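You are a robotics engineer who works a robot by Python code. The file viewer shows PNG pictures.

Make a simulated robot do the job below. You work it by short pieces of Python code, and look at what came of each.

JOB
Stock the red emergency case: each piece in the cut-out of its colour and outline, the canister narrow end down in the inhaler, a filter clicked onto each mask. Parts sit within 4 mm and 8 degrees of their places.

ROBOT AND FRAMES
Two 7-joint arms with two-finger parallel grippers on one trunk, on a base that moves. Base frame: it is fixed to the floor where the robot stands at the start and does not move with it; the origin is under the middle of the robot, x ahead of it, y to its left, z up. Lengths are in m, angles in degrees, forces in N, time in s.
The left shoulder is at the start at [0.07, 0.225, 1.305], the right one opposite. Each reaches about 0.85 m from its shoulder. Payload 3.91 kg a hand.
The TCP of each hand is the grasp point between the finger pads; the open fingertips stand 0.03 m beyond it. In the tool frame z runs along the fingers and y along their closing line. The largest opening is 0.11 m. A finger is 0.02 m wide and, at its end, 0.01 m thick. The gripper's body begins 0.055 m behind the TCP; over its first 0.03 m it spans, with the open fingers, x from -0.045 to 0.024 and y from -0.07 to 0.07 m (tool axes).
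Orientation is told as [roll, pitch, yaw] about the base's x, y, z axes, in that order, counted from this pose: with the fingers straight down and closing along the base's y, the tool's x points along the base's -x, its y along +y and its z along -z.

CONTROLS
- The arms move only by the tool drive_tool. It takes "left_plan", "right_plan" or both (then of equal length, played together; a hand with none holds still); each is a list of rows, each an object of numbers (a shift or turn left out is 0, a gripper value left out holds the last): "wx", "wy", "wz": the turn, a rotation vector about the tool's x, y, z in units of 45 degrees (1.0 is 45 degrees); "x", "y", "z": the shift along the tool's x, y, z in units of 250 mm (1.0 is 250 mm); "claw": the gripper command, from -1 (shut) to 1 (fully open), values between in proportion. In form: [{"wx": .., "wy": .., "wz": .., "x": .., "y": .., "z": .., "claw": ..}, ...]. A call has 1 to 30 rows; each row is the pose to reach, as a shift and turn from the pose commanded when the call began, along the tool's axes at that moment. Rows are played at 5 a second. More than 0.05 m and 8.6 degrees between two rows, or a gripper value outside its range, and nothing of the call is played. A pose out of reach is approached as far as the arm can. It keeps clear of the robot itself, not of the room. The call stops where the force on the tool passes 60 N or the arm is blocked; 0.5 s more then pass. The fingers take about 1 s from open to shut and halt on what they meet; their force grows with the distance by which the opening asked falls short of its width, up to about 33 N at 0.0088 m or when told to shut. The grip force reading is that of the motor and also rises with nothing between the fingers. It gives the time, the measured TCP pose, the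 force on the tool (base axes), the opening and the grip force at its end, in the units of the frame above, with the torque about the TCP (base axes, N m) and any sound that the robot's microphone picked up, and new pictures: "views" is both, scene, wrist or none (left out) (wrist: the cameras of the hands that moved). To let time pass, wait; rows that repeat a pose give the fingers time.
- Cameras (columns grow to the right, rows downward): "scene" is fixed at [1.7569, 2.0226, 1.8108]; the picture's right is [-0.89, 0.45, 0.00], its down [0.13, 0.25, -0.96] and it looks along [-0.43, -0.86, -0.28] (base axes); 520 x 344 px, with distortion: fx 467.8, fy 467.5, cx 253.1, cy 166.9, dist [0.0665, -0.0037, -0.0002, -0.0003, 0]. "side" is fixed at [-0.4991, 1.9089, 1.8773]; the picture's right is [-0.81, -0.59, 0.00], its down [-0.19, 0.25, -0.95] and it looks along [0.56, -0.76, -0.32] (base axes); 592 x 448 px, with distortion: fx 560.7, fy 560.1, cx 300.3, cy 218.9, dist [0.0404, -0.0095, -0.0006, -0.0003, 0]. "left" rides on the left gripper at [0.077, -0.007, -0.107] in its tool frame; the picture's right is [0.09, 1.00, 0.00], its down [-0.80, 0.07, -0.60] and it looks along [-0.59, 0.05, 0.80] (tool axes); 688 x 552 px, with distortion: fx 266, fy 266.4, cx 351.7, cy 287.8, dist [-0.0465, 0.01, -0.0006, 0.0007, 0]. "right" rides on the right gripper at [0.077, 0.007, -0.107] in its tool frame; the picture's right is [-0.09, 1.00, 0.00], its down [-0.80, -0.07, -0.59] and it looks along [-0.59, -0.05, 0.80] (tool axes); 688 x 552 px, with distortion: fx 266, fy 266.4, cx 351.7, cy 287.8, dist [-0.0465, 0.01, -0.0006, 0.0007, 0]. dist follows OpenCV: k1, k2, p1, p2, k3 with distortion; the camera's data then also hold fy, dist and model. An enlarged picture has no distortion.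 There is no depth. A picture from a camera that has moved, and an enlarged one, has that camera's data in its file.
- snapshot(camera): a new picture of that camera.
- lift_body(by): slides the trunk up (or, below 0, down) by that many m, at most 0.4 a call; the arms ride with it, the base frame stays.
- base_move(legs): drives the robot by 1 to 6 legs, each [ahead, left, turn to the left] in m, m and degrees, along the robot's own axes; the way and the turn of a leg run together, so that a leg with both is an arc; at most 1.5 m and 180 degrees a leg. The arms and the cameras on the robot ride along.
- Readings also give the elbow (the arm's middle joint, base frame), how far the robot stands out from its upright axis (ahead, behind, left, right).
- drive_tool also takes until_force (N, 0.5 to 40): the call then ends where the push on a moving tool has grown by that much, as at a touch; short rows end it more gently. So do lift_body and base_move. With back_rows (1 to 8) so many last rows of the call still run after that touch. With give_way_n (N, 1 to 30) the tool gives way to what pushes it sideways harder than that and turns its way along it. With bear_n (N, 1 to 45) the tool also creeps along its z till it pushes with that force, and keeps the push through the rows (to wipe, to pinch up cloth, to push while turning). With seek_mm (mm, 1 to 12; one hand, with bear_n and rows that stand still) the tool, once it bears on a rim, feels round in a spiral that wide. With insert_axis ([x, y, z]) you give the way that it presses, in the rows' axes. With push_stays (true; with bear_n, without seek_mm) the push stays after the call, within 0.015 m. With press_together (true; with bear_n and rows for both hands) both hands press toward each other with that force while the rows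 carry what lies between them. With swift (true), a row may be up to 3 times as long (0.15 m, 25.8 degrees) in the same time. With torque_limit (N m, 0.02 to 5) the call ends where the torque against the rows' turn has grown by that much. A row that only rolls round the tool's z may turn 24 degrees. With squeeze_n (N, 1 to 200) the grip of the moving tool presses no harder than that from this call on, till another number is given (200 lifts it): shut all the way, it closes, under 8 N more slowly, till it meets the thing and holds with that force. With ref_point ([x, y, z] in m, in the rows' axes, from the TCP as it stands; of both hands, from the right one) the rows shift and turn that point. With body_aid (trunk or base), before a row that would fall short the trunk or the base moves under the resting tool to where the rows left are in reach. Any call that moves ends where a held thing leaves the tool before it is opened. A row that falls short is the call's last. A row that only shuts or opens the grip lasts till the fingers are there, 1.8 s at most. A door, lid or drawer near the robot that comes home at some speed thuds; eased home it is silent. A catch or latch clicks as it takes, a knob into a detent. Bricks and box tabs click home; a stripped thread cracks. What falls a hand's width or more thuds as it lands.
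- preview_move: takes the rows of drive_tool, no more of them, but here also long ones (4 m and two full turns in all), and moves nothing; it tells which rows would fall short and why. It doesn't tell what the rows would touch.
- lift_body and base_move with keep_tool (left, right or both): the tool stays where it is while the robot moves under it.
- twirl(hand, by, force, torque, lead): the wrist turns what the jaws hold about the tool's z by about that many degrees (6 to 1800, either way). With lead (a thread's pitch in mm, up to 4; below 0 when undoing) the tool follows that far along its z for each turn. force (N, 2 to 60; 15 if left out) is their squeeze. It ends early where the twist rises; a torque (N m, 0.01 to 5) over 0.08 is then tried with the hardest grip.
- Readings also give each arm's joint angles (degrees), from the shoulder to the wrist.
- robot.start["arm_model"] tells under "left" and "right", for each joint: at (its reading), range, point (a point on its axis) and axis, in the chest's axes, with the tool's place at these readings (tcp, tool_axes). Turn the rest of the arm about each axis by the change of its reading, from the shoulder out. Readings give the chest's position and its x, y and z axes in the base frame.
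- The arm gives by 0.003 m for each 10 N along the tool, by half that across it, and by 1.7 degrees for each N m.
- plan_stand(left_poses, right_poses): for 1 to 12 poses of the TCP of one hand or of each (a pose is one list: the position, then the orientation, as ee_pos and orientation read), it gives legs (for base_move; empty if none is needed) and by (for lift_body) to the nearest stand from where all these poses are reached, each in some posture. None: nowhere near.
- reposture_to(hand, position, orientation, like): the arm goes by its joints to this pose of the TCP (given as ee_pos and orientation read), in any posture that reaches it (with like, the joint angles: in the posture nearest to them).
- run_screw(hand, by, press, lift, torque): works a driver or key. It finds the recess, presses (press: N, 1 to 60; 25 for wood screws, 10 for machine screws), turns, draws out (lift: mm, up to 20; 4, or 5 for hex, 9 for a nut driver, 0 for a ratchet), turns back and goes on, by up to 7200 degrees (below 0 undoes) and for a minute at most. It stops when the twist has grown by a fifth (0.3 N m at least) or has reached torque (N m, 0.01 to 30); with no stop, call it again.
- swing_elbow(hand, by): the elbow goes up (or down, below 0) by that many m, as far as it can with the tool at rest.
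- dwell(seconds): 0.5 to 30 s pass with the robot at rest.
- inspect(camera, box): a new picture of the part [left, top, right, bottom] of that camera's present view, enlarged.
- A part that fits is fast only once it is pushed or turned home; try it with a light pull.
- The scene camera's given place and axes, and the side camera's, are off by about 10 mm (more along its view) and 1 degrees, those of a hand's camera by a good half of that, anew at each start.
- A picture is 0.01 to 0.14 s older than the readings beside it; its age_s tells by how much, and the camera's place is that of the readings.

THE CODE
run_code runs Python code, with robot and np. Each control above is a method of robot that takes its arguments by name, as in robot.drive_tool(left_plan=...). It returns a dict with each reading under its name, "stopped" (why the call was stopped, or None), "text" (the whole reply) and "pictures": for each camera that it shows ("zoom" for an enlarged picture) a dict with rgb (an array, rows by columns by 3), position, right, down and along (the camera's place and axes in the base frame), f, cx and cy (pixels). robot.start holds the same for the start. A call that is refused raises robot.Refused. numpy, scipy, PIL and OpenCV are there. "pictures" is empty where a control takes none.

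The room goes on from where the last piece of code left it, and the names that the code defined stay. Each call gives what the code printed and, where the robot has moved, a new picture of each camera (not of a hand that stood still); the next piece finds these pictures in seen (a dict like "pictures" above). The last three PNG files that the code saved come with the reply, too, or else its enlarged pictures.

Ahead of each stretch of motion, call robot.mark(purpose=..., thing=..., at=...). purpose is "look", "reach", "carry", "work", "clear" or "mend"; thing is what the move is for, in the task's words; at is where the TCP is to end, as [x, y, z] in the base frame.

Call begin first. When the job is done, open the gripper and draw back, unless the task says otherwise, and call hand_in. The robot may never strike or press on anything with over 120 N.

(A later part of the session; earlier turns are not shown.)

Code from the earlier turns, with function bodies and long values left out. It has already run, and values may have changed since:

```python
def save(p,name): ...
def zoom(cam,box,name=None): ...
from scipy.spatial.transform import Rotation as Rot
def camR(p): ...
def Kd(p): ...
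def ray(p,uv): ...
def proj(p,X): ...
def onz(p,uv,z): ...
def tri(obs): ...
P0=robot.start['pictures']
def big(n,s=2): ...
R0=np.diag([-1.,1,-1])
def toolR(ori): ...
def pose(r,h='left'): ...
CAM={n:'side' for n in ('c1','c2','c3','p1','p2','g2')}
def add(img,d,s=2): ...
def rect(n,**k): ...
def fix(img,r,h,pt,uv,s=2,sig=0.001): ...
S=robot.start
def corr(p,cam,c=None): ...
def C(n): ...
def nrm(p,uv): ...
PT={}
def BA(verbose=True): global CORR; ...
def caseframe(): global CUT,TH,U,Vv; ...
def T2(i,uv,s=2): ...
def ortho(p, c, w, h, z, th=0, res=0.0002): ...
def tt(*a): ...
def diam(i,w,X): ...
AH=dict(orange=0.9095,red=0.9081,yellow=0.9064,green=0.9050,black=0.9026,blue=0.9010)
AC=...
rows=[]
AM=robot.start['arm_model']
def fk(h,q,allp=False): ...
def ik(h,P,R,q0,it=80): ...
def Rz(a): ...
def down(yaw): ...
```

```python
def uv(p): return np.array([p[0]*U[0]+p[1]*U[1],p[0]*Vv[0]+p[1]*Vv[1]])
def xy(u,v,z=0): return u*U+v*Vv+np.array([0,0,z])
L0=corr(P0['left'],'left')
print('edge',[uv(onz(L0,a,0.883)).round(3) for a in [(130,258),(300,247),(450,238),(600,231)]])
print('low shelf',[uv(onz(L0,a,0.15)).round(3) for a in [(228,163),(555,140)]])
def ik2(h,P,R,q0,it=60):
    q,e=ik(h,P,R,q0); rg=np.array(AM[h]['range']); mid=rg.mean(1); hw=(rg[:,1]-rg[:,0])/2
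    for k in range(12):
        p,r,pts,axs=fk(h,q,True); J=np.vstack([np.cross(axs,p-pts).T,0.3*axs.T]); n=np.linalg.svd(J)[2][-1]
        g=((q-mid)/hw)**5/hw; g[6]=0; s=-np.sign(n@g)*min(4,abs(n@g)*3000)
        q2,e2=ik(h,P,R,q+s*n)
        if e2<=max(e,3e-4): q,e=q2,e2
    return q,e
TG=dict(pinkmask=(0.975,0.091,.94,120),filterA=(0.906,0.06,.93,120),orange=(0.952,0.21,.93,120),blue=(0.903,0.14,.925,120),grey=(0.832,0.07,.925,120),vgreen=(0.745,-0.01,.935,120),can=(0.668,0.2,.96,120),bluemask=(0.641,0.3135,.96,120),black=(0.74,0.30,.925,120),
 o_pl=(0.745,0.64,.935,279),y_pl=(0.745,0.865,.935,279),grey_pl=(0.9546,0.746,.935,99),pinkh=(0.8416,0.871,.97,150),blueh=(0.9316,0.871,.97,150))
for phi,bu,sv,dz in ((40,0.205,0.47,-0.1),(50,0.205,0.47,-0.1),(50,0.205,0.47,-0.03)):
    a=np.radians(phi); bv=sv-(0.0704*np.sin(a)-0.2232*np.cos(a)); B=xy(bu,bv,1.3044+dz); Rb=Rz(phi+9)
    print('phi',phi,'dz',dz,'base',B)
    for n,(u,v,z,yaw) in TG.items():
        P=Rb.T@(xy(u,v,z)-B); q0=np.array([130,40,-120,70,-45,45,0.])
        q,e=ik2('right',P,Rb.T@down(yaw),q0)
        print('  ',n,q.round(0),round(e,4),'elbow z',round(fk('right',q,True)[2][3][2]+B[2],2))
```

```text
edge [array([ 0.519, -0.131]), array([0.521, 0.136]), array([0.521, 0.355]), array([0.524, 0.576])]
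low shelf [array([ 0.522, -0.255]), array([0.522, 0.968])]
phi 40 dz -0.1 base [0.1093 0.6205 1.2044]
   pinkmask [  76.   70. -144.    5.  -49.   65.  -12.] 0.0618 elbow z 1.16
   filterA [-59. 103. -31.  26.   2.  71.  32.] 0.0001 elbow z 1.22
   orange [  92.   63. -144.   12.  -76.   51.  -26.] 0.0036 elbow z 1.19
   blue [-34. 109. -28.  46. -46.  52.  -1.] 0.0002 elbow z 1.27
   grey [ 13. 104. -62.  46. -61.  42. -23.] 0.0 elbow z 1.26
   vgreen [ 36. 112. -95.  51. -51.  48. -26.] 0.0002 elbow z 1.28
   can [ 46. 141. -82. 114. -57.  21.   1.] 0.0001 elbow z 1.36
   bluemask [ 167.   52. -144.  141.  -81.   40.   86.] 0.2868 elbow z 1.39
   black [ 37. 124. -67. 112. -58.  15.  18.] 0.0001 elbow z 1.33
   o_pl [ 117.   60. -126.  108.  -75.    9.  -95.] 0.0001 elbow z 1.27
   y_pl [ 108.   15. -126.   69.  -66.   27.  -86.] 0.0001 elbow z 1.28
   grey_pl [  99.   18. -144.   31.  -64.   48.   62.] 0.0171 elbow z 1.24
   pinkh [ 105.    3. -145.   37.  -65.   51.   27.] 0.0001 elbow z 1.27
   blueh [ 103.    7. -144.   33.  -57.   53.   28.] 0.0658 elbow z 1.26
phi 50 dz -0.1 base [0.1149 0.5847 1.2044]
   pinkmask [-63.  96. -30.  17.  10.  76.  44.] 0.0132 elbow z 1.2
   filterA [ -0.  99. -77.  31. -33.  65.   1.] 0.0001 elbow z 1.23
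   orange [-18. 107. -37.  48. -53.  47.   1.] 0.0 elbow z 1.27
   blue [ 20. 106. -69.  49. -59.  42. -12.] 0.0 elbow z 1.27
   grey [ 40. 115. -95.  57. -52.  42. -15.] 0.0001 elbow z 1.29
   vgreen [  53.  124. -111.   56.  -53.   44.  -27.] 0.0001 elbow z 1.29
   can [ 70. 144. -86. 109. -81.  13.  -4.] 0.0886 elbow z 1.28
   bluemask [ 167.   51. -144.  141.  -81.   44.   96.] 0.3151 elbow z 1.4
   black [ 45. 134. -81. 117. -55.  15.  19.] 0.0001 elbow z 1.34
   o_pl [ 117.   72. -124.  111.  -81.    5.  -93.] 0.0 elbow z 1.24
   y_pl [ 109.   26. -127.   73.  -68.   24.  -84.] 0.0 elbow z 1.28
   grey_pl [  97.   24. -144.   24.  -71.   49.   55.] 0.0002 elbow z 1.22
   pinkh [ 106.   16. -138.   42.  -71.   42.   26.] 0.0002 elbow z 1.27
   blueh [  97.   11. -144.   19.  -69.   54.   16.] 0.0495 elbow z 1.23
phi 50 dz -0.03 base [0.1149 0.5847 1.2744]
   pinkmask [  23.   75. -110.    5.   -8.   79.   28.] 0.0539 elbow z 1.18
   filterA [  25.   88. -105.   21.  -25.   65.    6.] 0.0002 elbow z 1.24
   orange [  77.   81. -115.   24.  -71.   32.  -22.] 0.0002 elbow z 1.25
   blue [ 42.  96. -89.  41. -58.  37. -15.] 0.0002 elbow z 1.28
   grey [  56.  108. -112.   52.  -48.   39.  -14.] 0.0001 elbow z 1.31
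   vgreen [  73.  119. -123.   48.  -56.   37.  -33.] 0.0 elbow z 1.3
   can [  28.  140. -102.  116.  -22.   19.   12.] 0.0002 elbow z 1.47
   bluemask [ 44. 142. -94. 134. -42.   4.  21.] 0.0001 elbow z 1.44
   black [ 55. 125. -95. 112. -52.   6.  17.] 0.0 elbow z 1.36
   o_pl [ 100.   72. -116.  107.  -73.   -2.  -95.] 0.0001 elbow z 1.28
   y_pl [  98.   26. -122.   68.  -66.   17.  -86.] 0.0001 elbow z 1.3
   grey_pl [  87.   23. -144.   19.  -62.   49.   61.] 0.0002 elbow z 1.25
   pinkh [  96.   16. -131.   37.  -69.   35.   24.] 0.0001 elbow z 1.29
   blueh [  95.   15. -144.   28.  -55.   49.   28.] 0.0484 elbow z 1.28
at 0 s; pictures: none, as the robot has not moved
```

```python
from scipy.optimize import minimize
RG=np.array(AM['right']['range'])
def margin(P,q0,tiltv=np.array([0,0,-1.])):
    def ceq(x):
        p,r=fk('right',np.append(x[:6]*57.3,0)); return np.concatenate([(p-P)*5,(r[:,2]-tiltv)[:2]])
    def cin(x): 
        q=x[:6]*57.3; lo=q-RG[:6,0]; lo[3]-=12
        return np.concatenate([lo,RG[:6,1]-q])/57.3-x[6]
    s=minimize(lambda x:-x[6],np.append(np.array(q0[:6])/57.3,0),method='SLSQP',constraints=[dict(type='eq',fun=ceq),dict(type='ineq',fun=cin)],options=dict(maxiter=60,ftol=1e-4))
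    ok=np.abs(ceq(s.x)).max()<5e-3
    return (s.x[6]*57.3 if ok else -99),s.x[:6]*57.3
import time;t0=time.time()
for hz in (-0.38,-0.28):
    print('tcp below chest',hz)
    for az in (-115,-95,-75,-55,-35,-15,5,25):
        out=[];q=np.array([110,15-az*0.5,-120,80,-50,40.])
        for r in (0.27,0.33,0.4,0.48,0.54,0.57,0.59,0.61,0.63):
            P=np.array([0.0654+r*np.cos(np.radians(az)),-0.2268+r*np.sin(np.radians(az)),hz])
            m,q2=margin(P,q); out.append(int(round(m)))
            if m>-50:q=q2
        print(az,out,q.round(0))
print(time.time()-t0)
```

```text
tcp below chest -0.38
-115 [-73, -68, -521, -99, -4147, -2084, -99, -99, -620] [ 110.   72. -120.   80.  -50.   40.]
-95 [-207, -62, 24, 33, 42, 41, 31, -2, -86] [  61.   96. -149.   37.   -4.   56.]
-75 [-1262, 26, 31, 40, 45, 28, 8, -13, -49] [-115.  106.   24.   18.   -1.   65.]
-55 [20, 30, 39, 32, 8, -2, -10, -19, -36] [-102.  126.   10.   18.   -0.   65.]
-35 [20, 17, 19, 21, 21, 21, 11, -4, -18] [  72.   32. -165.    2.  -16.   71.]
-15 [19, 21, 22, 22, 22, 20, 10, -8, -24] [  77.   13. -171.    7.  -18.   69.]
5 [20, 23, 23, 23, 22, 20, 9, -11, -28] [  79.   -6. -175.   10.  -17.   68.]
25 [20, 24, 25, 24, 19, 10, 3, -13, -32] [  79.  -26. -179.   13.  -15.   67.]
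tcp below chest -0.28
-115 [-238, -555, -99, -608, -99, -2050, -99, -99, -1389] [ 110.   72. -120.   80.  -50.   40.]
-95 [-84, -127, -235, -138, -430, -9116421497797256, -341, -903, -506] [ 110.   62. -120.   80.  -50.   40.]
-75 [-528, 14, 21, 28, 34, 37, 37, 31, 18] [-48. 110. -38.  38.  -5.  64.]
-55 [10, 22, 29, 31, 31, 21, 14, 7, -2] [-68. 127. -17.  39.  -2.  64.]
-35 [10, 22, 28, 23, 12, 7, 3, -2, -8] [-74. 146.  -8.  39.  -1.  64.]
-15 [8, 11, 14, 16, 16, 15, 13, -2, -17] [  92.   13. -164.   18.  -48.   68.]
5 [10, 19, 20, 20, 18, 17, 14, -1, -16] [  94.   -6. -163.   22.  -45.   66.]
25 [10, 22, 24, 23, 20, 14, 8, 1, -14] [  96.  -25. -161.   25.  -42.   65.]
13.18445348739624
at 0 s; pictures: none, as the robot has not moved
```

```python
_m=AM['right'];_A=np.array(_m['axis']);_A/=np.linalg.norm(_A,axis=1,keepdims=True);_P=np.array(_m['point']);_at=np.array(_m['at'])
_K=[np.array([[0,-a[2],a[1]],[a[2],0,-a[0]],[-a[1],a[0],0]]) for a in _A];_K2=[k@k for k in _K];_T=np.array(_m['tcp']);_TA=np.array(_m['tool_axes']).T
def fkr(q):
    R=np.eye(3);t=np.zeros(3);pts=np.zeros((7,3));ax=np.zeros((7,3));d=np.radians(q-_at)
    for i in range(7):
        pts[i]=R@_P[i]+t;ax[i]=R@_A[i];Ri=np.eye(3)+np.sin(d[i])*_K[i]+(1-np.cos(d[i]))*_K2[i];t=R@(_P[i]-Ri@_P[i])+t;R=R@Ri
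    return R@_T+t,R@_TA,pts,ax
def solve(P,R,q,it=30):
    for k in range(it):
        p,r,pts,ax=fkr(q);e=np.concatenate([P-p,0.15*sum(np.cross(r[:,i],R[:,i]) for i in range(3))]);J=np.vstack([np.cross(ax,p-pts).T,0.3*ax.T])
        if e@e<1e-8:break
        dq=np.degrees(J.T@np.linalg.solve(J@J.T+1e-5*np.eye(6),e));q=q+dq*min(1,15/max(1e-9,abs(dq).max()))
    return q,np.sqrt(e@e),J
def marg(q): return min((q-RG[:,0])[:6].min(),(RG[:,1]-q)[:6].min())
def best(P,R,q0):
    q,e,J=solve(P,R,np.array(q0,float),80)
    if e>1e-3: return -99,q
    b=(marg(q),q)
    for sg in (1,-1):
        qq=q.copy();n0=sg*np.linalg.svd(J)[2][-1]
        for k in range(22):
            qq,e,JJ=solve(P,R,qq+7*n0,6);n=np.linalg.svd(JJ)[2][-1];n0=n*np.sign(n@n0)
            if e>1e-3 or qq[5]<-10:break
            if marg(qq)>b[0]:b=(marg(qq),qq)
    return b
TG2=dict(orange=(0.952,0.21,.93),blue=(0.903,0.14,.925),grey=(0.832,0.07,.925),vgreen=(0.745,-0.01,.935),vpink=(0.687,0.148,.935),vpinkUp=(0.687,0.148,1.0),can=(0.668,0.2,.96),canUp=(0.668,0.2,1.03),bluemask=(0.641,0.3135,1.0),red=(0.732,0.206,.93),black=(0.74,0.30,.925),
 y_pl=(0.745,0.865,.935),grey_pl=(0.9546,0.746,.935),greyUp=(0.9546,0.746,.98),canpl=(0.899,0.752,1.03),pinkh=(0.8416,0.871,.98))
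def stand(phi,sv,bu=0.215):
    a=np.radians(phi); return xy(bu,sv-(0.0704*np.sin(a)-0.2232*np.cos(a)))
t0=time.time()
for phi,sv,dz in ((45,0.47,-0.1),(45,0.47,-0.04),(45,0.44,-0.06),(38,0.45,-0.06)):
    B=stand(phi,sv)+[0,0,1.3044+dz];Rb=Rz(phi+9);o=[]
    for n,(u,v,z) in TG2.items():
        P=Rb.T@(xy(u,v,z)-B);az=np.degrees(np.arctan2(P[1]+.2268,P[0]-.065))
        m,q=best(P,down(az+180),[100,10-az,-120,70,-55,40,0]);o.append(f'{n}:{m:.0f}/{q[3]:.0f}')
    print(phi,sv,dz,' '.join(o))
print(time.time()-t0)
```

```text
45 0.47 -0.1 orange:3/27 blue:22/48 grey:34/58 vgreen:30/63 vpink:9/108 vpinkUp:1/103 can:0/114 canUp:-3/115 bluemask:-0/137 red:13/105 black:19/116 y_pl:18/74 grey_pl:5/20 greyUp:-1/24 canpl:7/56 pinkh:10/41
45 0.47 -0.04 orange:14/28 blue:12/33 grey:41/55 vgreen:30/50 vpink:18/104 vpinkUp:8/108 can:8/117 canUp:-0/114 bluemask:3/135 red:19/105 black:25/112 y_pl:21/70 grey_pl:4/19 greyUp:6/19 canpl:11/56 pinkh:14/40
45 0.44 -0.06 orange:9/38 blue:40/59 grey:36/64 vgreen:35/67 vpink:12/111 vpinkUp:3/107 can:3/121 canUp:-0/120 bluemask:5/139 red:17/108 black:25/117 y_pl:19/63 grey_pl:-9/16 greyUp:-10/20 canpl:10/48 pinkh:2/20
38 0.45 -0.06 orange:12/25 blue:10/33 grey:40/58 vgreen:36/58 vpink:17/103 vpinkUp:12/104 can:12/115 canUp:7/117 bluemask:8/136 red:25/104 black:30/113 y_pl:20/63 grey_pl:-15/19 greyUp:-15/23 canpl:9/45 pinkh:-1/22
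3.6558101177215576
at 0 s; pictures: none, as the robot has not moved
```

```python
SC=corr(P0['scene'],'scene')
print('counter edge',onz(SC,(400,172),0.92),onz(SC,(510,207),0.92))
def arc_leg(cur,goal):
    th=np.radians(goal[2]-cur[2]); d=Rz(-cur[2]-np.degrees(th)/2)[:2,:2]@(np.array(goal[:2])-np.array(cur[:2]))
    d=d/np.sinc(th/2/np.pi); return [float(d[0]),float(d[1]),float(np.degrees(th))]
GM=list(stand(42,0.44)[:2])+[51.0]
leg=arc_leg(S['robot x, y, heading'],GM); print(GM,leg)
robot.mark(purpose='reach',thing='green airway',at=[0.82,0.51,0.98])
r=robot.base_move(legs=[[0.4*a for a in leg]]); print(r['text'])
```

```text
counter edge [-0.3238 -0.0333  0.92  ] [-0.3781  0.6481  0.92  ]
[np.float64(0.12494464344319979), np.float64(0.5855169271022985), 51.0] [0.3783828691650393, 0.4930322991739405, 50.9]
t: 2.4
left_ee_pos: [0.3693, 0.6124, 1.1363]
left_orientation: [-0.2, 0.0, 20.2]
left_contact_force: [-0.7, 0.0, -0.3]
left_torque: [-0.02, 0.01, 0.0]
left_finger_gap: 0.11
left_grasp_force: 0.1
left_joint angles: [-21.1, 127.1, 29.0, 128.8, -68.9, 27.8, 150.3]
left_elbow: [0.0997, 0.7026, 1.4742]
right_ee_pos: [0.5301, 0.3628, 1.1419]
right_orientation: [-0.2, 0.1, 20.2]
right_contact_force: [0.4, 0.1, -0.4]
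right_torque: [-0.01, 0.04, -0.01]
right_finger_gap: 0.1101
right_grasp_force: 0.1
right_joint angles: [140.8, 5.1, -130.2, 104.5, -44.6, 41.1, -172.2]
right_elbow: [0.448, 0.0916, 1.5294]
trunk travel left (down, up): [-0.8, 0.14]
robot x, y, heading: [0.1098, 0.2206, 20.2]
stands out: [0.49, 0.265, 0.542, 0.304]
chest position: [0.1156, 0.2228, 1.3044]
chest axes: [[0.9383, 0.3457, -0.004], [-0.3457, 0.9383, -0.0023], [0.003, 0.0036, 1.0]]
at 2 s; pictures: scene, right, left, side
```

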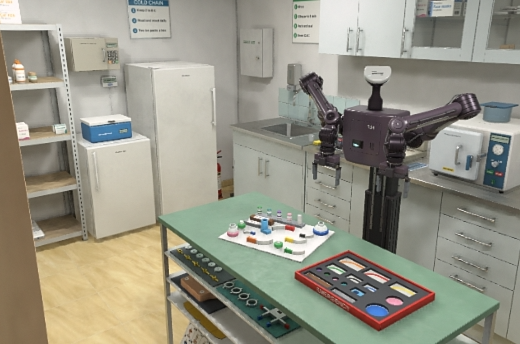

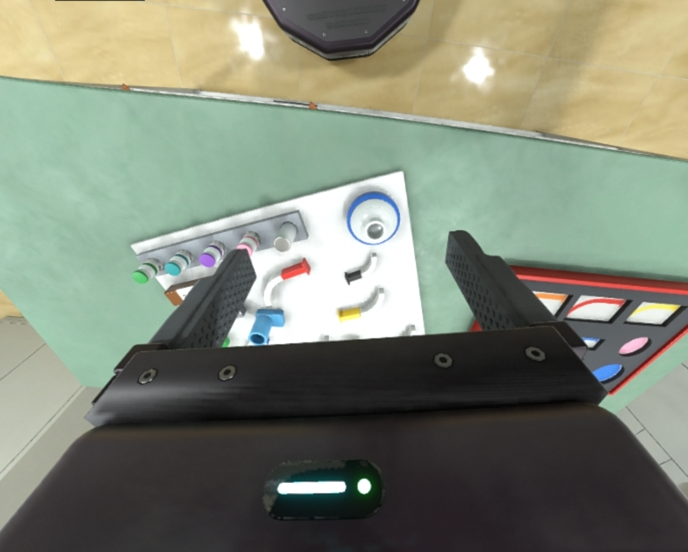

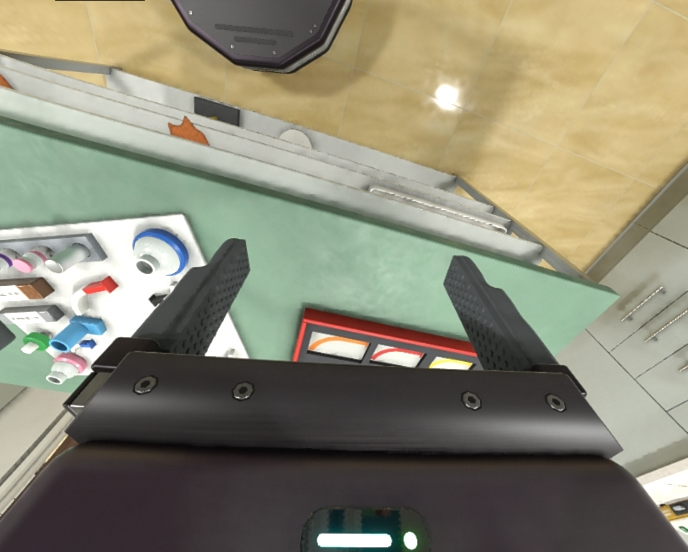

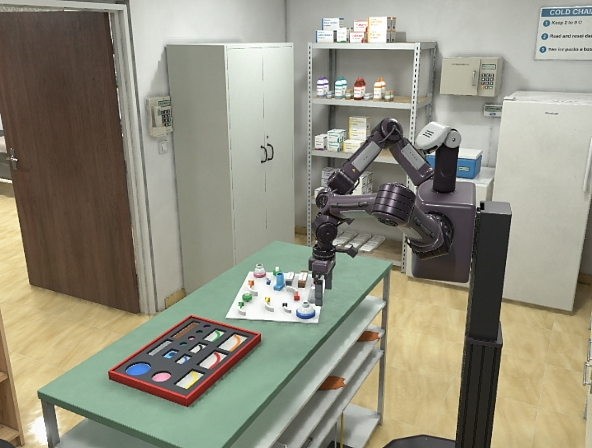

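```python
R1=r
def zs(cam,box,name,s=2):
    zoom(cam,box,name); CAM[name]=cam
    if s>1: big(name,s)
zs('right',[120,160,480,350],'r1')
zs('right',[500,250,688,400],'r2')
zs('scene',[300,140,387,198],'g4')
```

```text
at 2 s; pictures: r1.png, r2.png, g4.png
```

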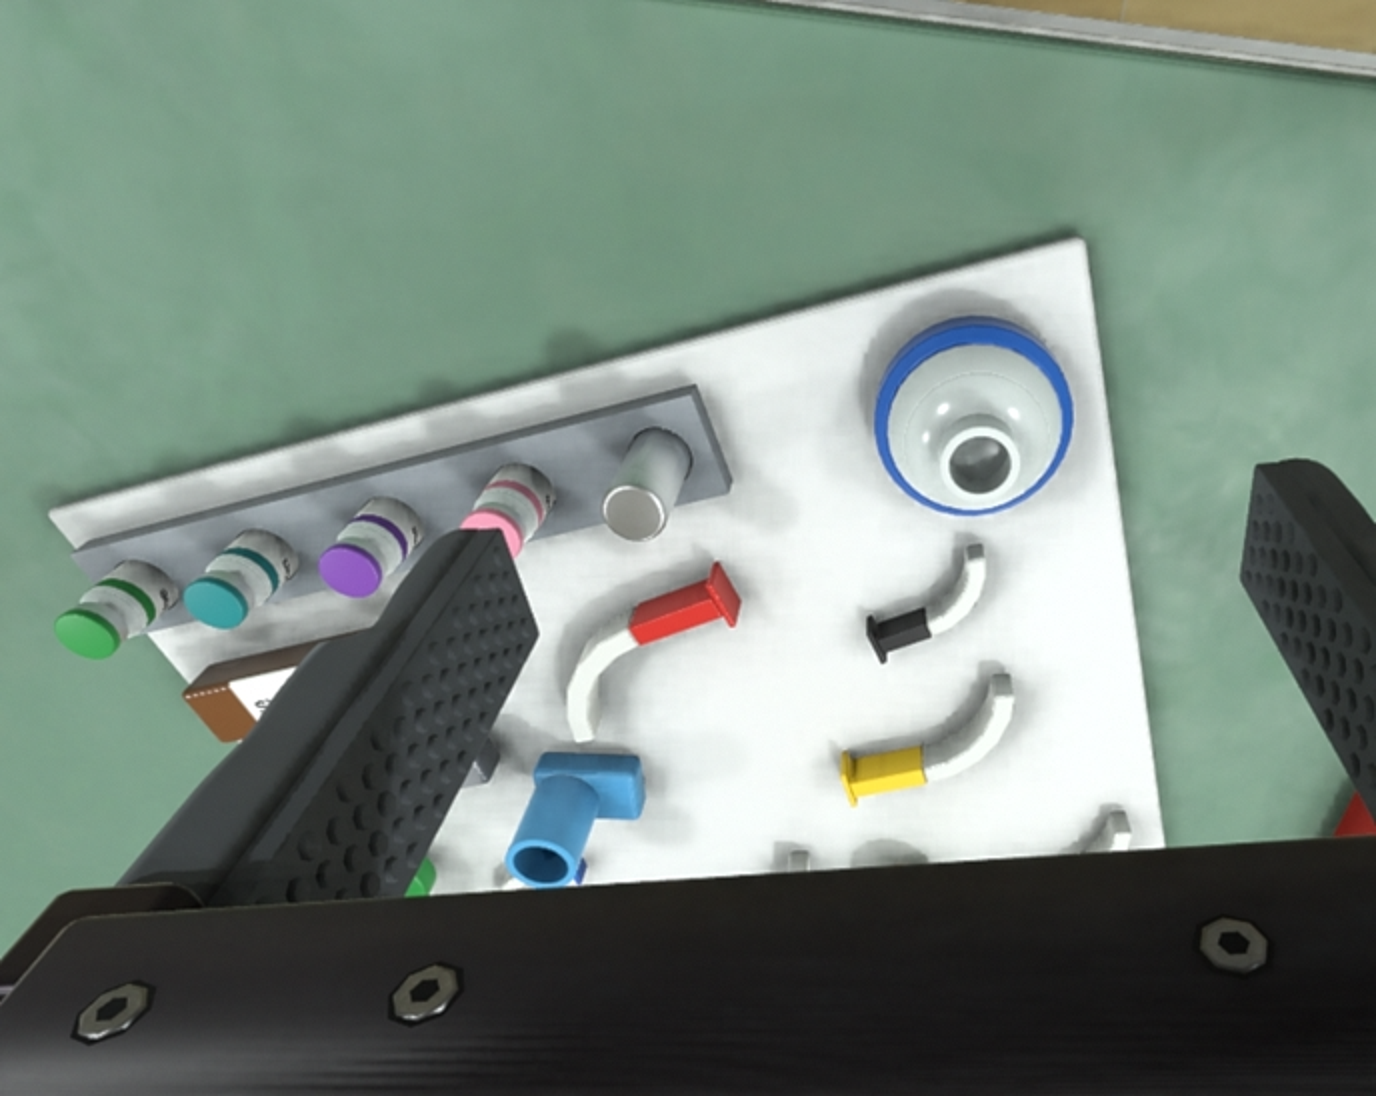

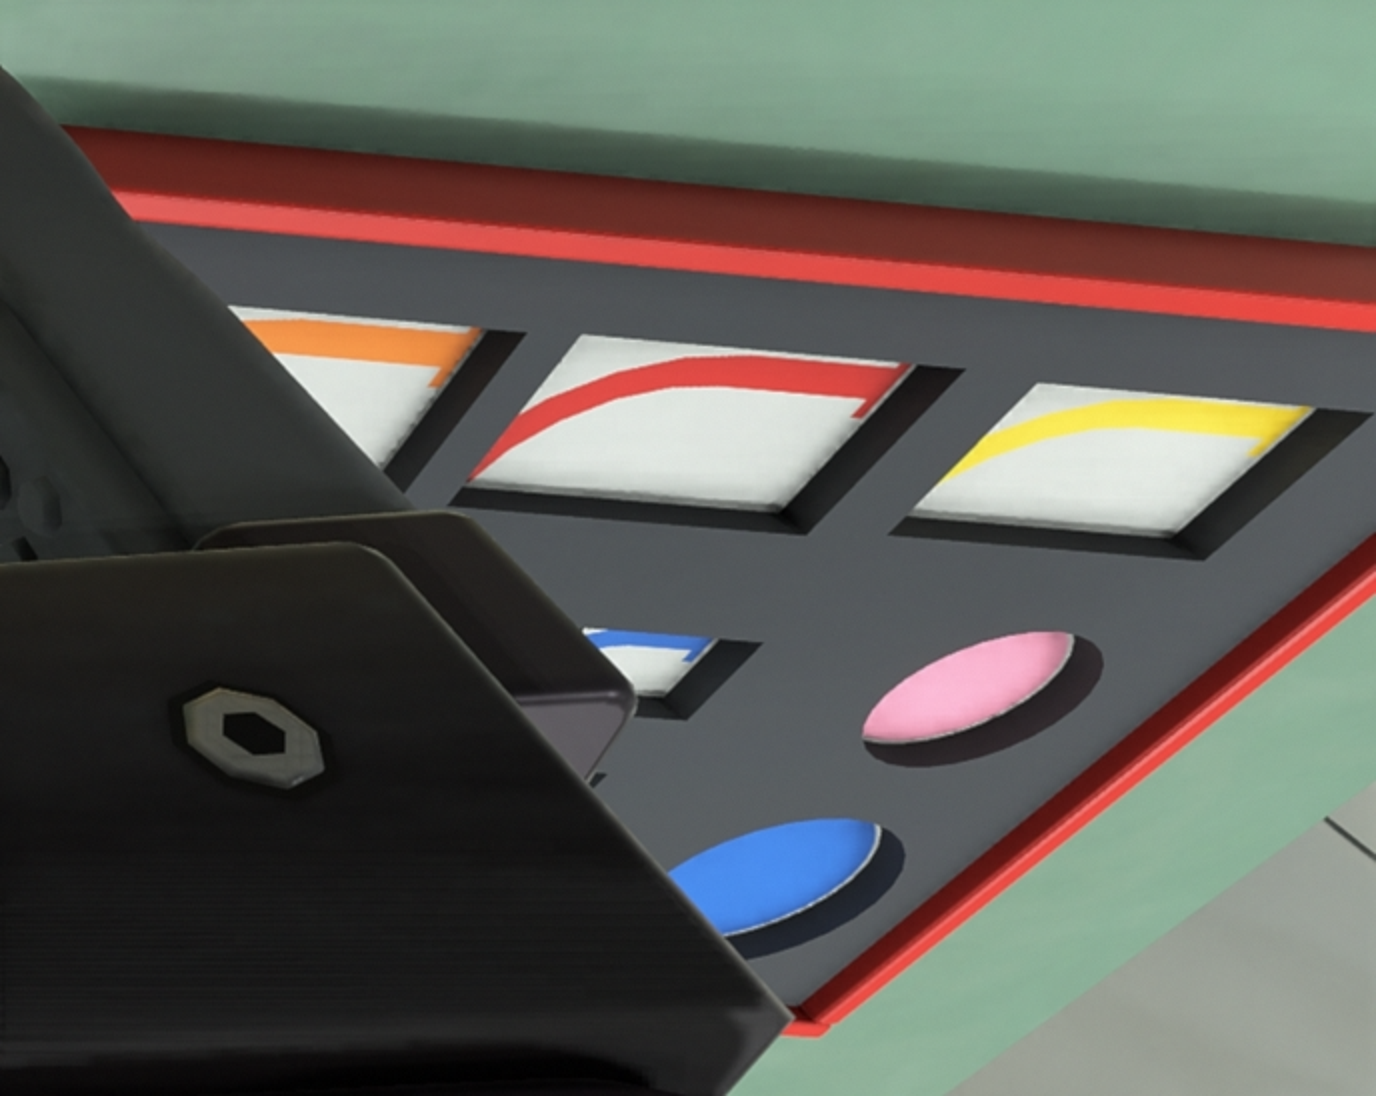

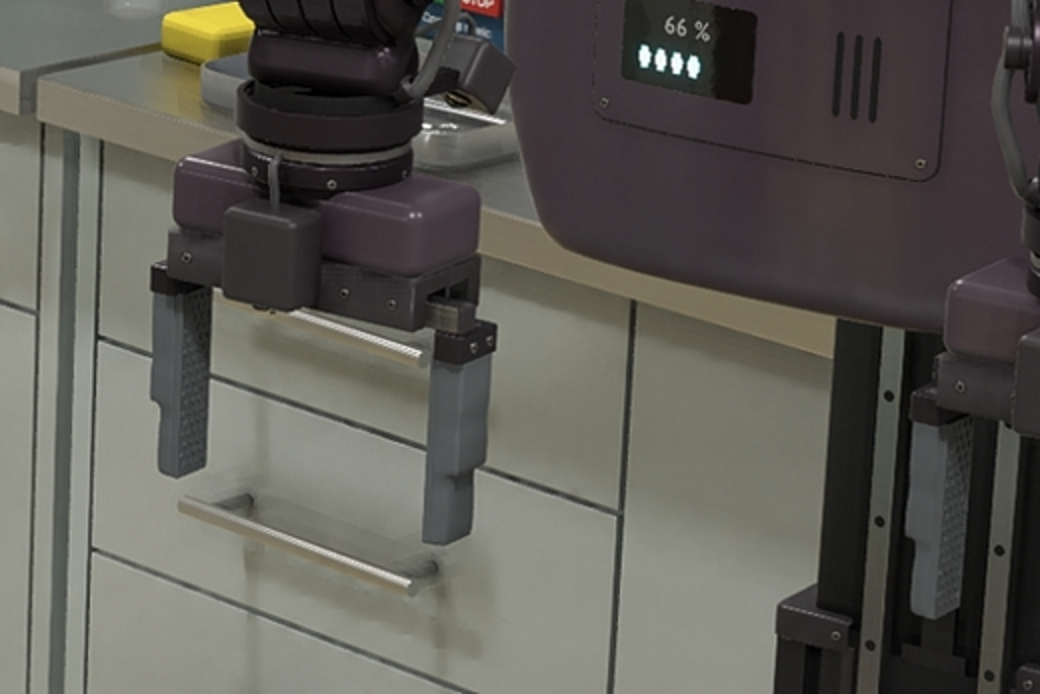

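```python
add('r1',dict(bluemask=(980,461),can=(635,513),vpurple=(351,571),vteal=(215,604),vgreen=(86,636),inh=(540,864)))
add('r2',{**rect('red',nl=(582,335),nh=(967,368),fh=(807,535),fl=(448,505)),**rect('yellow',nl=(1038,383),nh=(1372,413),fh=(1205,560),fl=(887,535)),'orange_nh':(528,331),'blue_nh':(764,642),'blue_fh':(688,719)})
for pt,a in (((0.01,-0.055,0.03),(500,529)),((-0.01,-0.055,0.03),(539,635)),((0.01,0.055,0.03),(1256,465)),((-0.01,0.055,0.03),(1240,578))): fix('r1',R1,'right',pt,a,sig=0.0007)
fix('g4',R1,'right',(0,-0.055,0.03),(192,473));fix('g4',R1,'right',(0,0.065,0.03),(457,542))
old={k:np.copy(v) for k,v in PT.items()}
BA();caseframe()
print({k:((PT[k]-old[k])*1000).round(1).tolist() for k in ('bluemask','pinkmask','vgreen','red_nl','h_bluemask')})
```

```text
scene [-6.8569  4.1894 12.9712] [-0.7205  0.4443  0.4244]
side [-0.1649 -0.57    7.5832] [ 0.0144 -0.0471  0.1138]
left [ 0.9354 -5.7273 10.7322] [-0.14    0.4007  0.4016]
right [ 3.5181 -1.4064  7.4481] [0.0902 0.0453 0.2684]
zfoam 0.9041204735645795 rms 0.4320716243180808
big [('r_a', 'bluemask', np.float64(1.2)), ('l_b', 'black_fh', np.float64(2.2))]
fix [('g3', [-0.3, 0.5, -0.4]), ('g3', [0.4, 0.6, 0.0]), ('g3', [-0.7, -0.2, -0.5]), ('g3', [0.9, -0.7, 0.3]), ('g1', [0.8, -0.6, 0.2]), ('g1', [0.6, -0.3, -0.3]), ('g1', [-0.3, -0.2, 1.1]), ('g2', [0.7, 0.5, -0.3]), ('g2', [0.9, 0.4, 0.2]), ('g2', [-0.2, 0.2, -0.8]), ('r1', [-0.7, -0.1, -0.4]), ('r1', [-0.1, 0.3, -0.2]), ('r1', [-0.5, -0.5, -0.4]), ('r1', [0.5, -0.2, 0.1]), ('g4', [-0.6, 0.1, 0.9]), ('g4', [-0.4, -0.2, 1.2])]
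orange uv 0.7605 0.6094 size 60.2 108.0
red uv 0.7575 0.726 size 55.3 98.9
yellow uv 0.7573 0.8405 size 50.8 89.4
green uv 0.8402 0.6016 size 46.1 80.0
black uv 0.8402 0.6913 size 36.4 61.2
blue uv 0.8403 0.7659 size 32.1 52.1
inh uv 0.897 0.759 size 32.7 50.8
brown uv 0.9497 0.6167 size 32.6 126.9
grey uv 0.9528 0.7443 size 28.6 102.3
TH 8.981226710693388
{'bluemask': [-1.0, -0.9, 0.6], 'pinkmask': [-1.9, -0.3, 0.7], 'vgreen': [-1.3, 0.3, 0.8], 'red_nl': [-0.7, -2.0, 0.9], 'h_bluemask': [-1.0, -2.8, 0.9]}
at 2 s; pictures: none, as the robot has not moved
```

```python
leg=arc_leg(r['robot x, y, heading'],GM); print(leg)
r=robot.base_move(legs=[leg]); print(r['text']); R2=r
print(uv(r['robot x, y, heading']))
```

```text
[0.227469620948254, 0.29139406828521197, 30.799999999999997]
t: 5.3
left_ee_pos: [0.1512, 1.0529, 1.1346]
left_orientation: [-0.2, 0.2, 50.7]
left_contact_force: [0.4, -0.6, 0.3]
left_torque: [-0.02, 0.0, 0.03]
left_finger_gap: 0.11
left_grasp_force: 0.1
left_joint angles: [-21.2, 127.0, 28.9, 128.6, -68.9, 27.8, 150.1]
left_elbow: [-0.1288, 0.989, 1.4745]
right_ee_pos: [0.4145, 0.9195, 1.1409]
right_orientation: [-0.2, 0.2, 50.7]
right_contact_force: [-0.1, -0.1, -0.1]
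right_torque: [-0.01, -0.03, -0.01]
right_finger_gap: 0.1101
right_grasp_force: 0.0
right_joint angles: [140.7, 5.0, -130.2, 104.3, -44.6, 41.2, -172.2]
right_elbow: [0.484, 0.6397, 1.5289]
trunk travel left (down, up): [-0.8, 0.14]
robot x, y, heading: [0.1251, 0.5802, 50.5]
stands out: [0.491, 0.265, 0.542, 0.302]
chest position: [0.1286, 0.588, 1.3063]
chest axes: [[0.6338, 0.7735, -0.0043], [-0.7735, 0.6338, -0.0028], [0.0006, 0.0051, 1.0]]
[0.2141 0.5536]
at 5 s; pictures: scene, right, left, side
```

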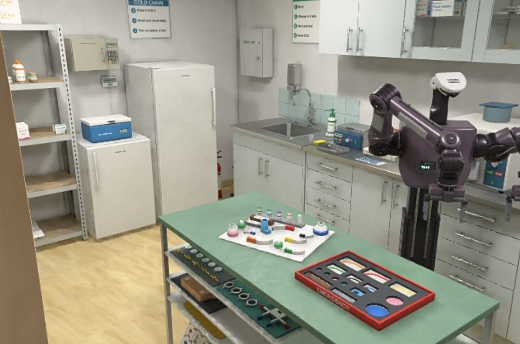

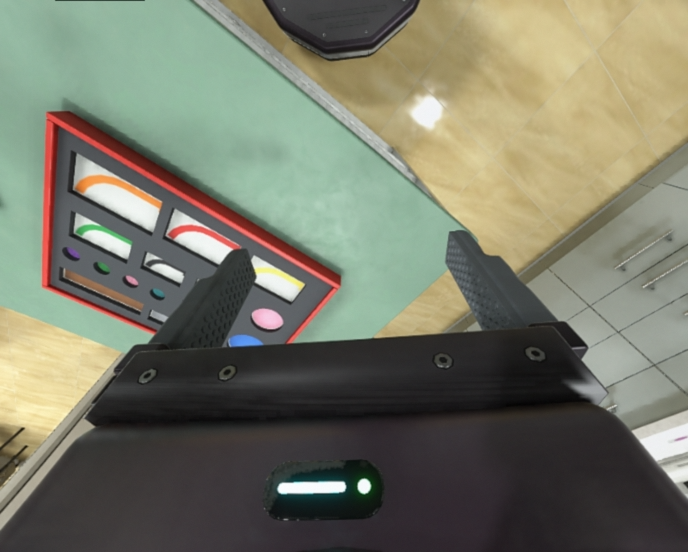

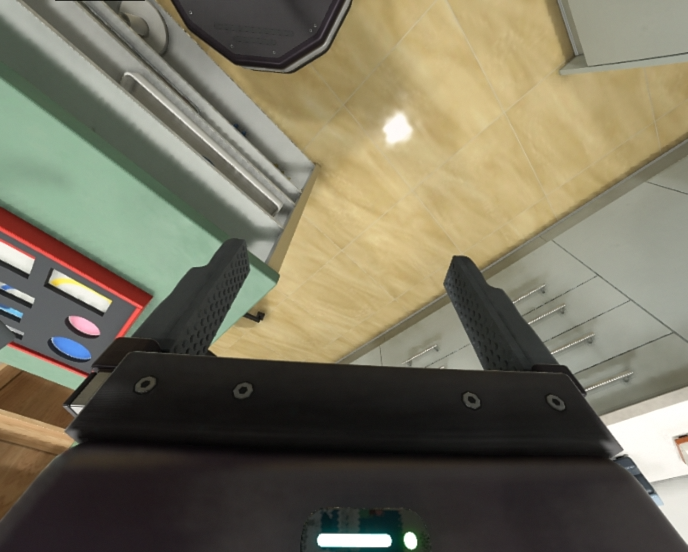

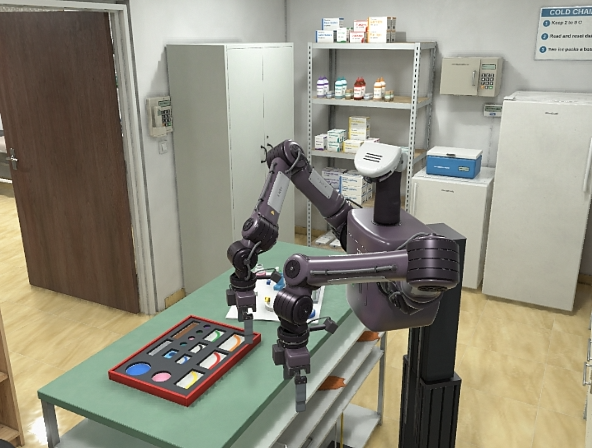

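```python
zs('right',[30,100,350,360],'r3')
def claw(g): return float(np.clip(g/0.11*2-1,-1,1))
def yaw_of(R): return float(np.degrees(np.arctan2(-R[0,1],R[1,1])))
YAW=50.7   # unwrapped yaw of the right hand
def cur():
    global YAW
    p,R=pose(r,'right'); y=yaw_of(R); YAW=y+360*round((YAW-y)/360); return p,R,YAW
def torows(poses,gaps=None):
    p,R,y=cur(); rows=[]; prev=np.zeros(3)
    for i,(P,Rt) in enumerate(poses):
        d=R.T@(P-p)/0.25; w=Rot.from_matrix(R.T@Rt).as_rotvec(); n=np.linalg.norm(w)
        if n>1e-6:
            w2=w*(1-2*np.pi/n)
            if np.linalg.norm(w2-prev)<np.linalg.norm(w-prev): w=w2
        prev=w; w=np.degrees(w)/45
        row=dict(x=float(d[0]),y=float(d[1]),z=float(d[2]),wx=float(w[0]),wy=float(w[1]),wz=float(w[2]))
        if gaps is not None and gaps[i] is not None: row['claw']=claw(gaps[i])
        rows.append(row)
    return rows
def path(wps,vmax=0.044,wmax=8.2,rad=0.03,v0=0.35,v1=0.25,tail=0):
    # wps: list of (x,y,z,yaw); corners rounded; eased at both ends
    p,R,y=cur(); W=[np.append(p,y)]+[np.array(w,float) for w in wps]
    pts=[W[0]]
    for i in range(1,len(W)-1):
        a,b,c=W[i-1],W[i],W[i+1]; la=np.linalg.norm((b-a)[:3]); lc=np.linalg.norm((c-b)[:3])
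        s=b+(a-b)*min(rad/max(la,1e-6),0.5); e=b+(c-b)*min(rad/max(lc,1e-6),0.5)
        pts+=[(1-t)**2*s+2*t*(1-t)*b+t*t*e for t in np.linspace(0,1,9)]
    pts=np.array(pts+[W[-1]]); d=np.diff(pts,axis=0)
    s=np.concatenate([[0],np.cumsum(np.maximum(np.linalg.norm(d[:,:3],axis=1)/vmax,abs(d[:,3])/wmax)+1e-9)]); T=s[-1]
    for n in range(1,200):
        k=np.arange(n); v=np.minimum(1,np.minimum(v0*(k+1),v1*(n-k)))
        if v.sum()>=T: break
    ss=np.cumsum(v)*T/v.sum()
    Q=np.array([np.interp(ss,s,pts[:,j]) for j in range(4)]).T
    return [(q[:3],down(q[3])) for q in Q]+[(Q[-1,:3],down(Q[-1,3]))]*tail,Q
def show(r):
    print('t',r['t'],'stopped',r['stopped'],'pos',r['right_ee_pos'],r['right_orientation'],'F',r['right_contact_force'],'T',r['right_torque'],'gap',r['right_finger_gap'],'grip',r['right_grasp_force'],'q',r['right_joint angles'])
    ex=[l for l in r['text'].split('\n') if not l.startswith(('t:','left_','right_ee','right_or','right_con','right_tor','right_fin','right_gra','right_joi','right_elb','trunk tr','robot x','stands','chest'))]
    if ex: print('  |',' / '.join(ex))
def go(wps,gap=None,gap_from=0,preview=False,opts={},**k):
    global r,YAW
    poses,Q=path(wps,**k); gaps=None if gap is None else [gap if i>=gap_from else None for i in range(len(poses))]
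    rows=torows(poses,gaps); assert len(rows)<=30,len(rows)
    pv=robot.preview_move(right_plan=rows)
    if preview: print(len(rows),pv['text']); return pv
    if 'short' in pv['text'] and 'no row' not in pv['text'].lower(): raise RuntimeError(pv['text'])
    r=robot.drive_tool(right_plan=rows,**opts); YAW=Q[-1,3] if r['stopped'] is None else YAW; show(r); return r
pv=go([(0.65,0.72,1.06,-81)],gap=0.03,preview=True); print(pv.keys())
```

```text
19 every row is in reach
dict_keys(['stopped', 'text', 'every row is in reach', 'pictures'])
at 5 s; pictures: scene, side, r3.png
```

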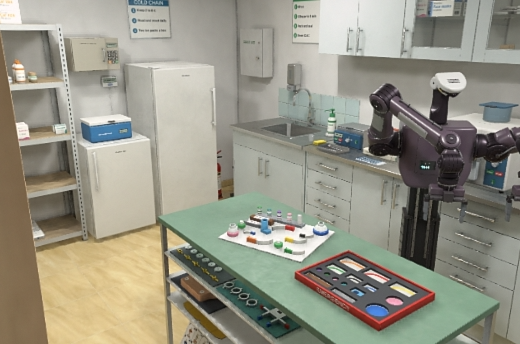

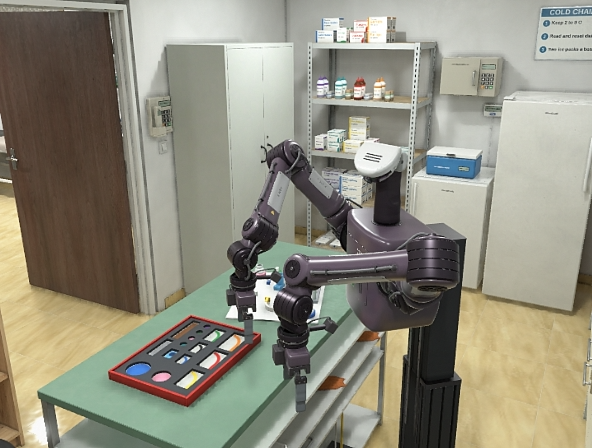

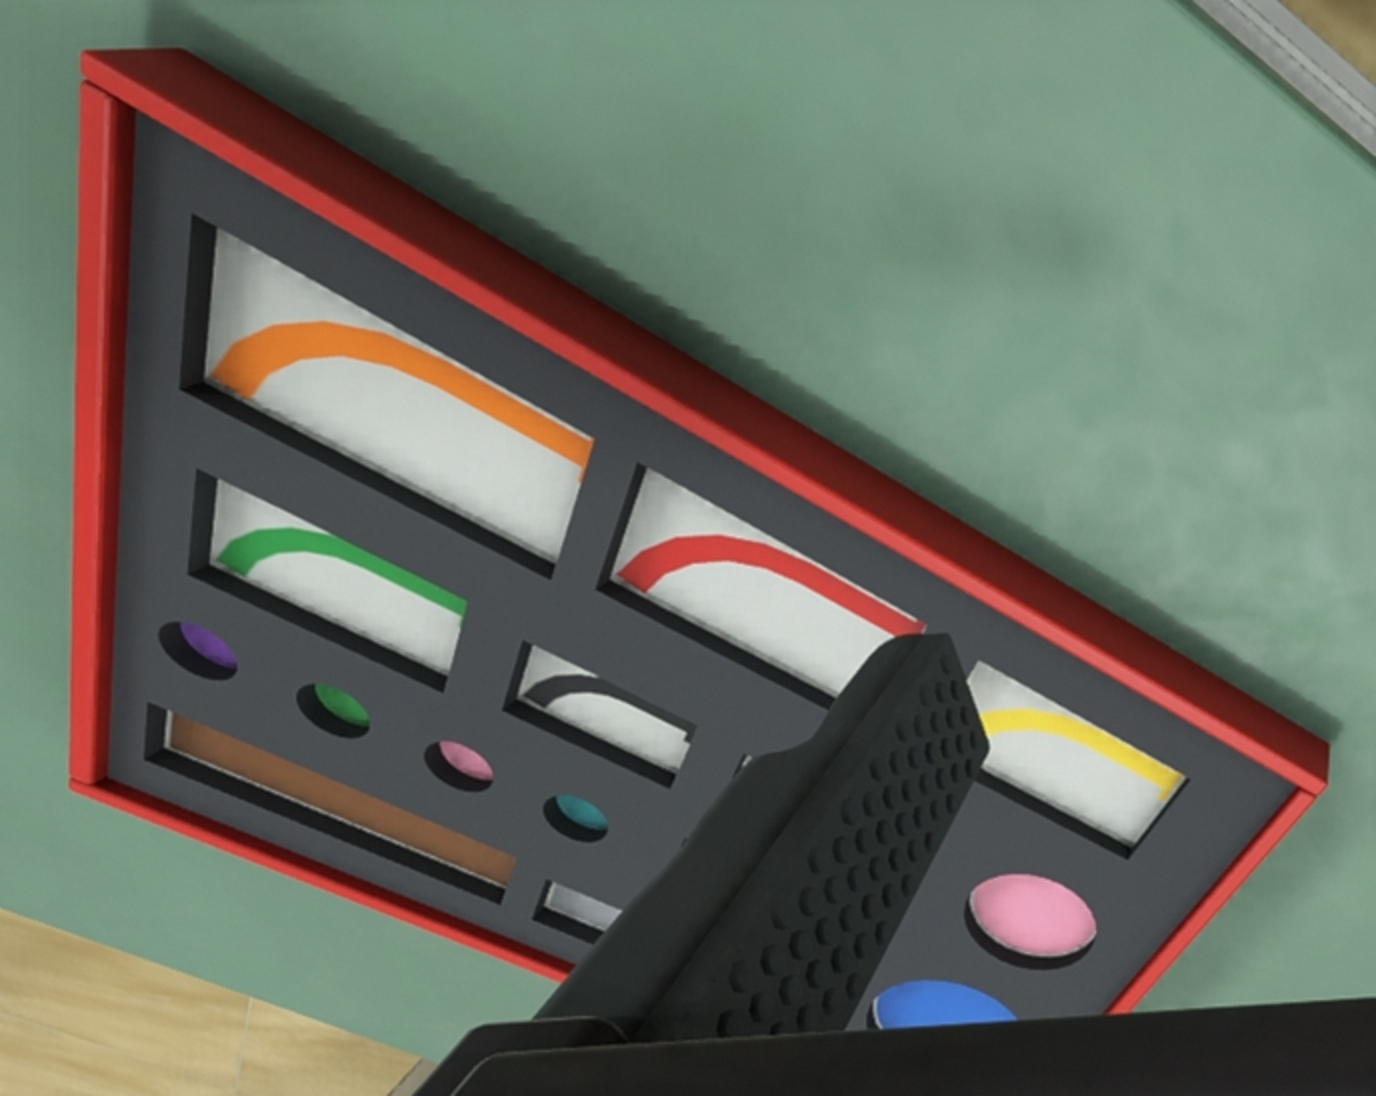

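```python
add('r3',{**rect('orange',nl=(192,214),fl=(179,390),fh=(552,578),nh=(594,438)),**rect('green',nl=(197,469),fl=(188,573),fh=(445,692),nh=(467,602)),
 **rect('red',nl=(638,463),fl=(597,588)),**rect('black',nl=(523,641),fl=(503,711),fh=(671,787),nh=(697,726)),**rect('brown',nl=(148,703),fl=(144,758),fh=(502,904),nh=(516,858)),
 **rect('yellow',nl=(979,661),nh=(1191,779),fh=(1129,858)),'grey_fl':(531,917),'grey_nl':(547,879)})
def go(wps,gap=None,gap_from=0,preview=False,opts={},**k):
    global r,YAW
    poses,Q=path(wps,**k); gaps=None if gap is None else [gap if i>=gap_from else None for i in range(len(poses))]
    rows=torows(poses,gaps); assert len(rows)<=30,len(rows)
    pv=robot.preview_move(right_plan=rows)
    if preview: print(len(rows),pv['text']); return pv
    if 'every row is in reach' not in pv['text']: raise RuntimeError(pv['text'])
    r=robot.drive_tool(right_plan=rows,**opts); YAW=Q[-1,3] if r['stopped'] is None else YAW; show(r); return r
robot.mark(purpose='reach',thing='green airway',at=[0.82,0.51,0.93])
go([(0.65,0.72,1.06,-81)],gap=0.03,gap_from=4,opts=dict(squeeze_n=15)); R3=r
zs('right',[150,40,560,360],'r4')
zs('side',[190,280,288,354],'g5')
zs('scene',[320,200,407,258],'g6')
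```

```text
t 9.6 stopped None pos [0.6535, 0.7187, 1.0602] [-0.1, -0.2, -81.3] F [0.8, 0.1, 0.5] T [0.03, -0.04, 0.0] gap 0.0424 grip 0.1 q [128.2, 60.3, -134.2, 111.5, -74.2, 13.0, -92.2]
  | right joints allow a turn about the tool's z of: [260.0, -80.0]
at 10 s; pictures: scene, right, side, r4.png, g5.png, g6.png
```

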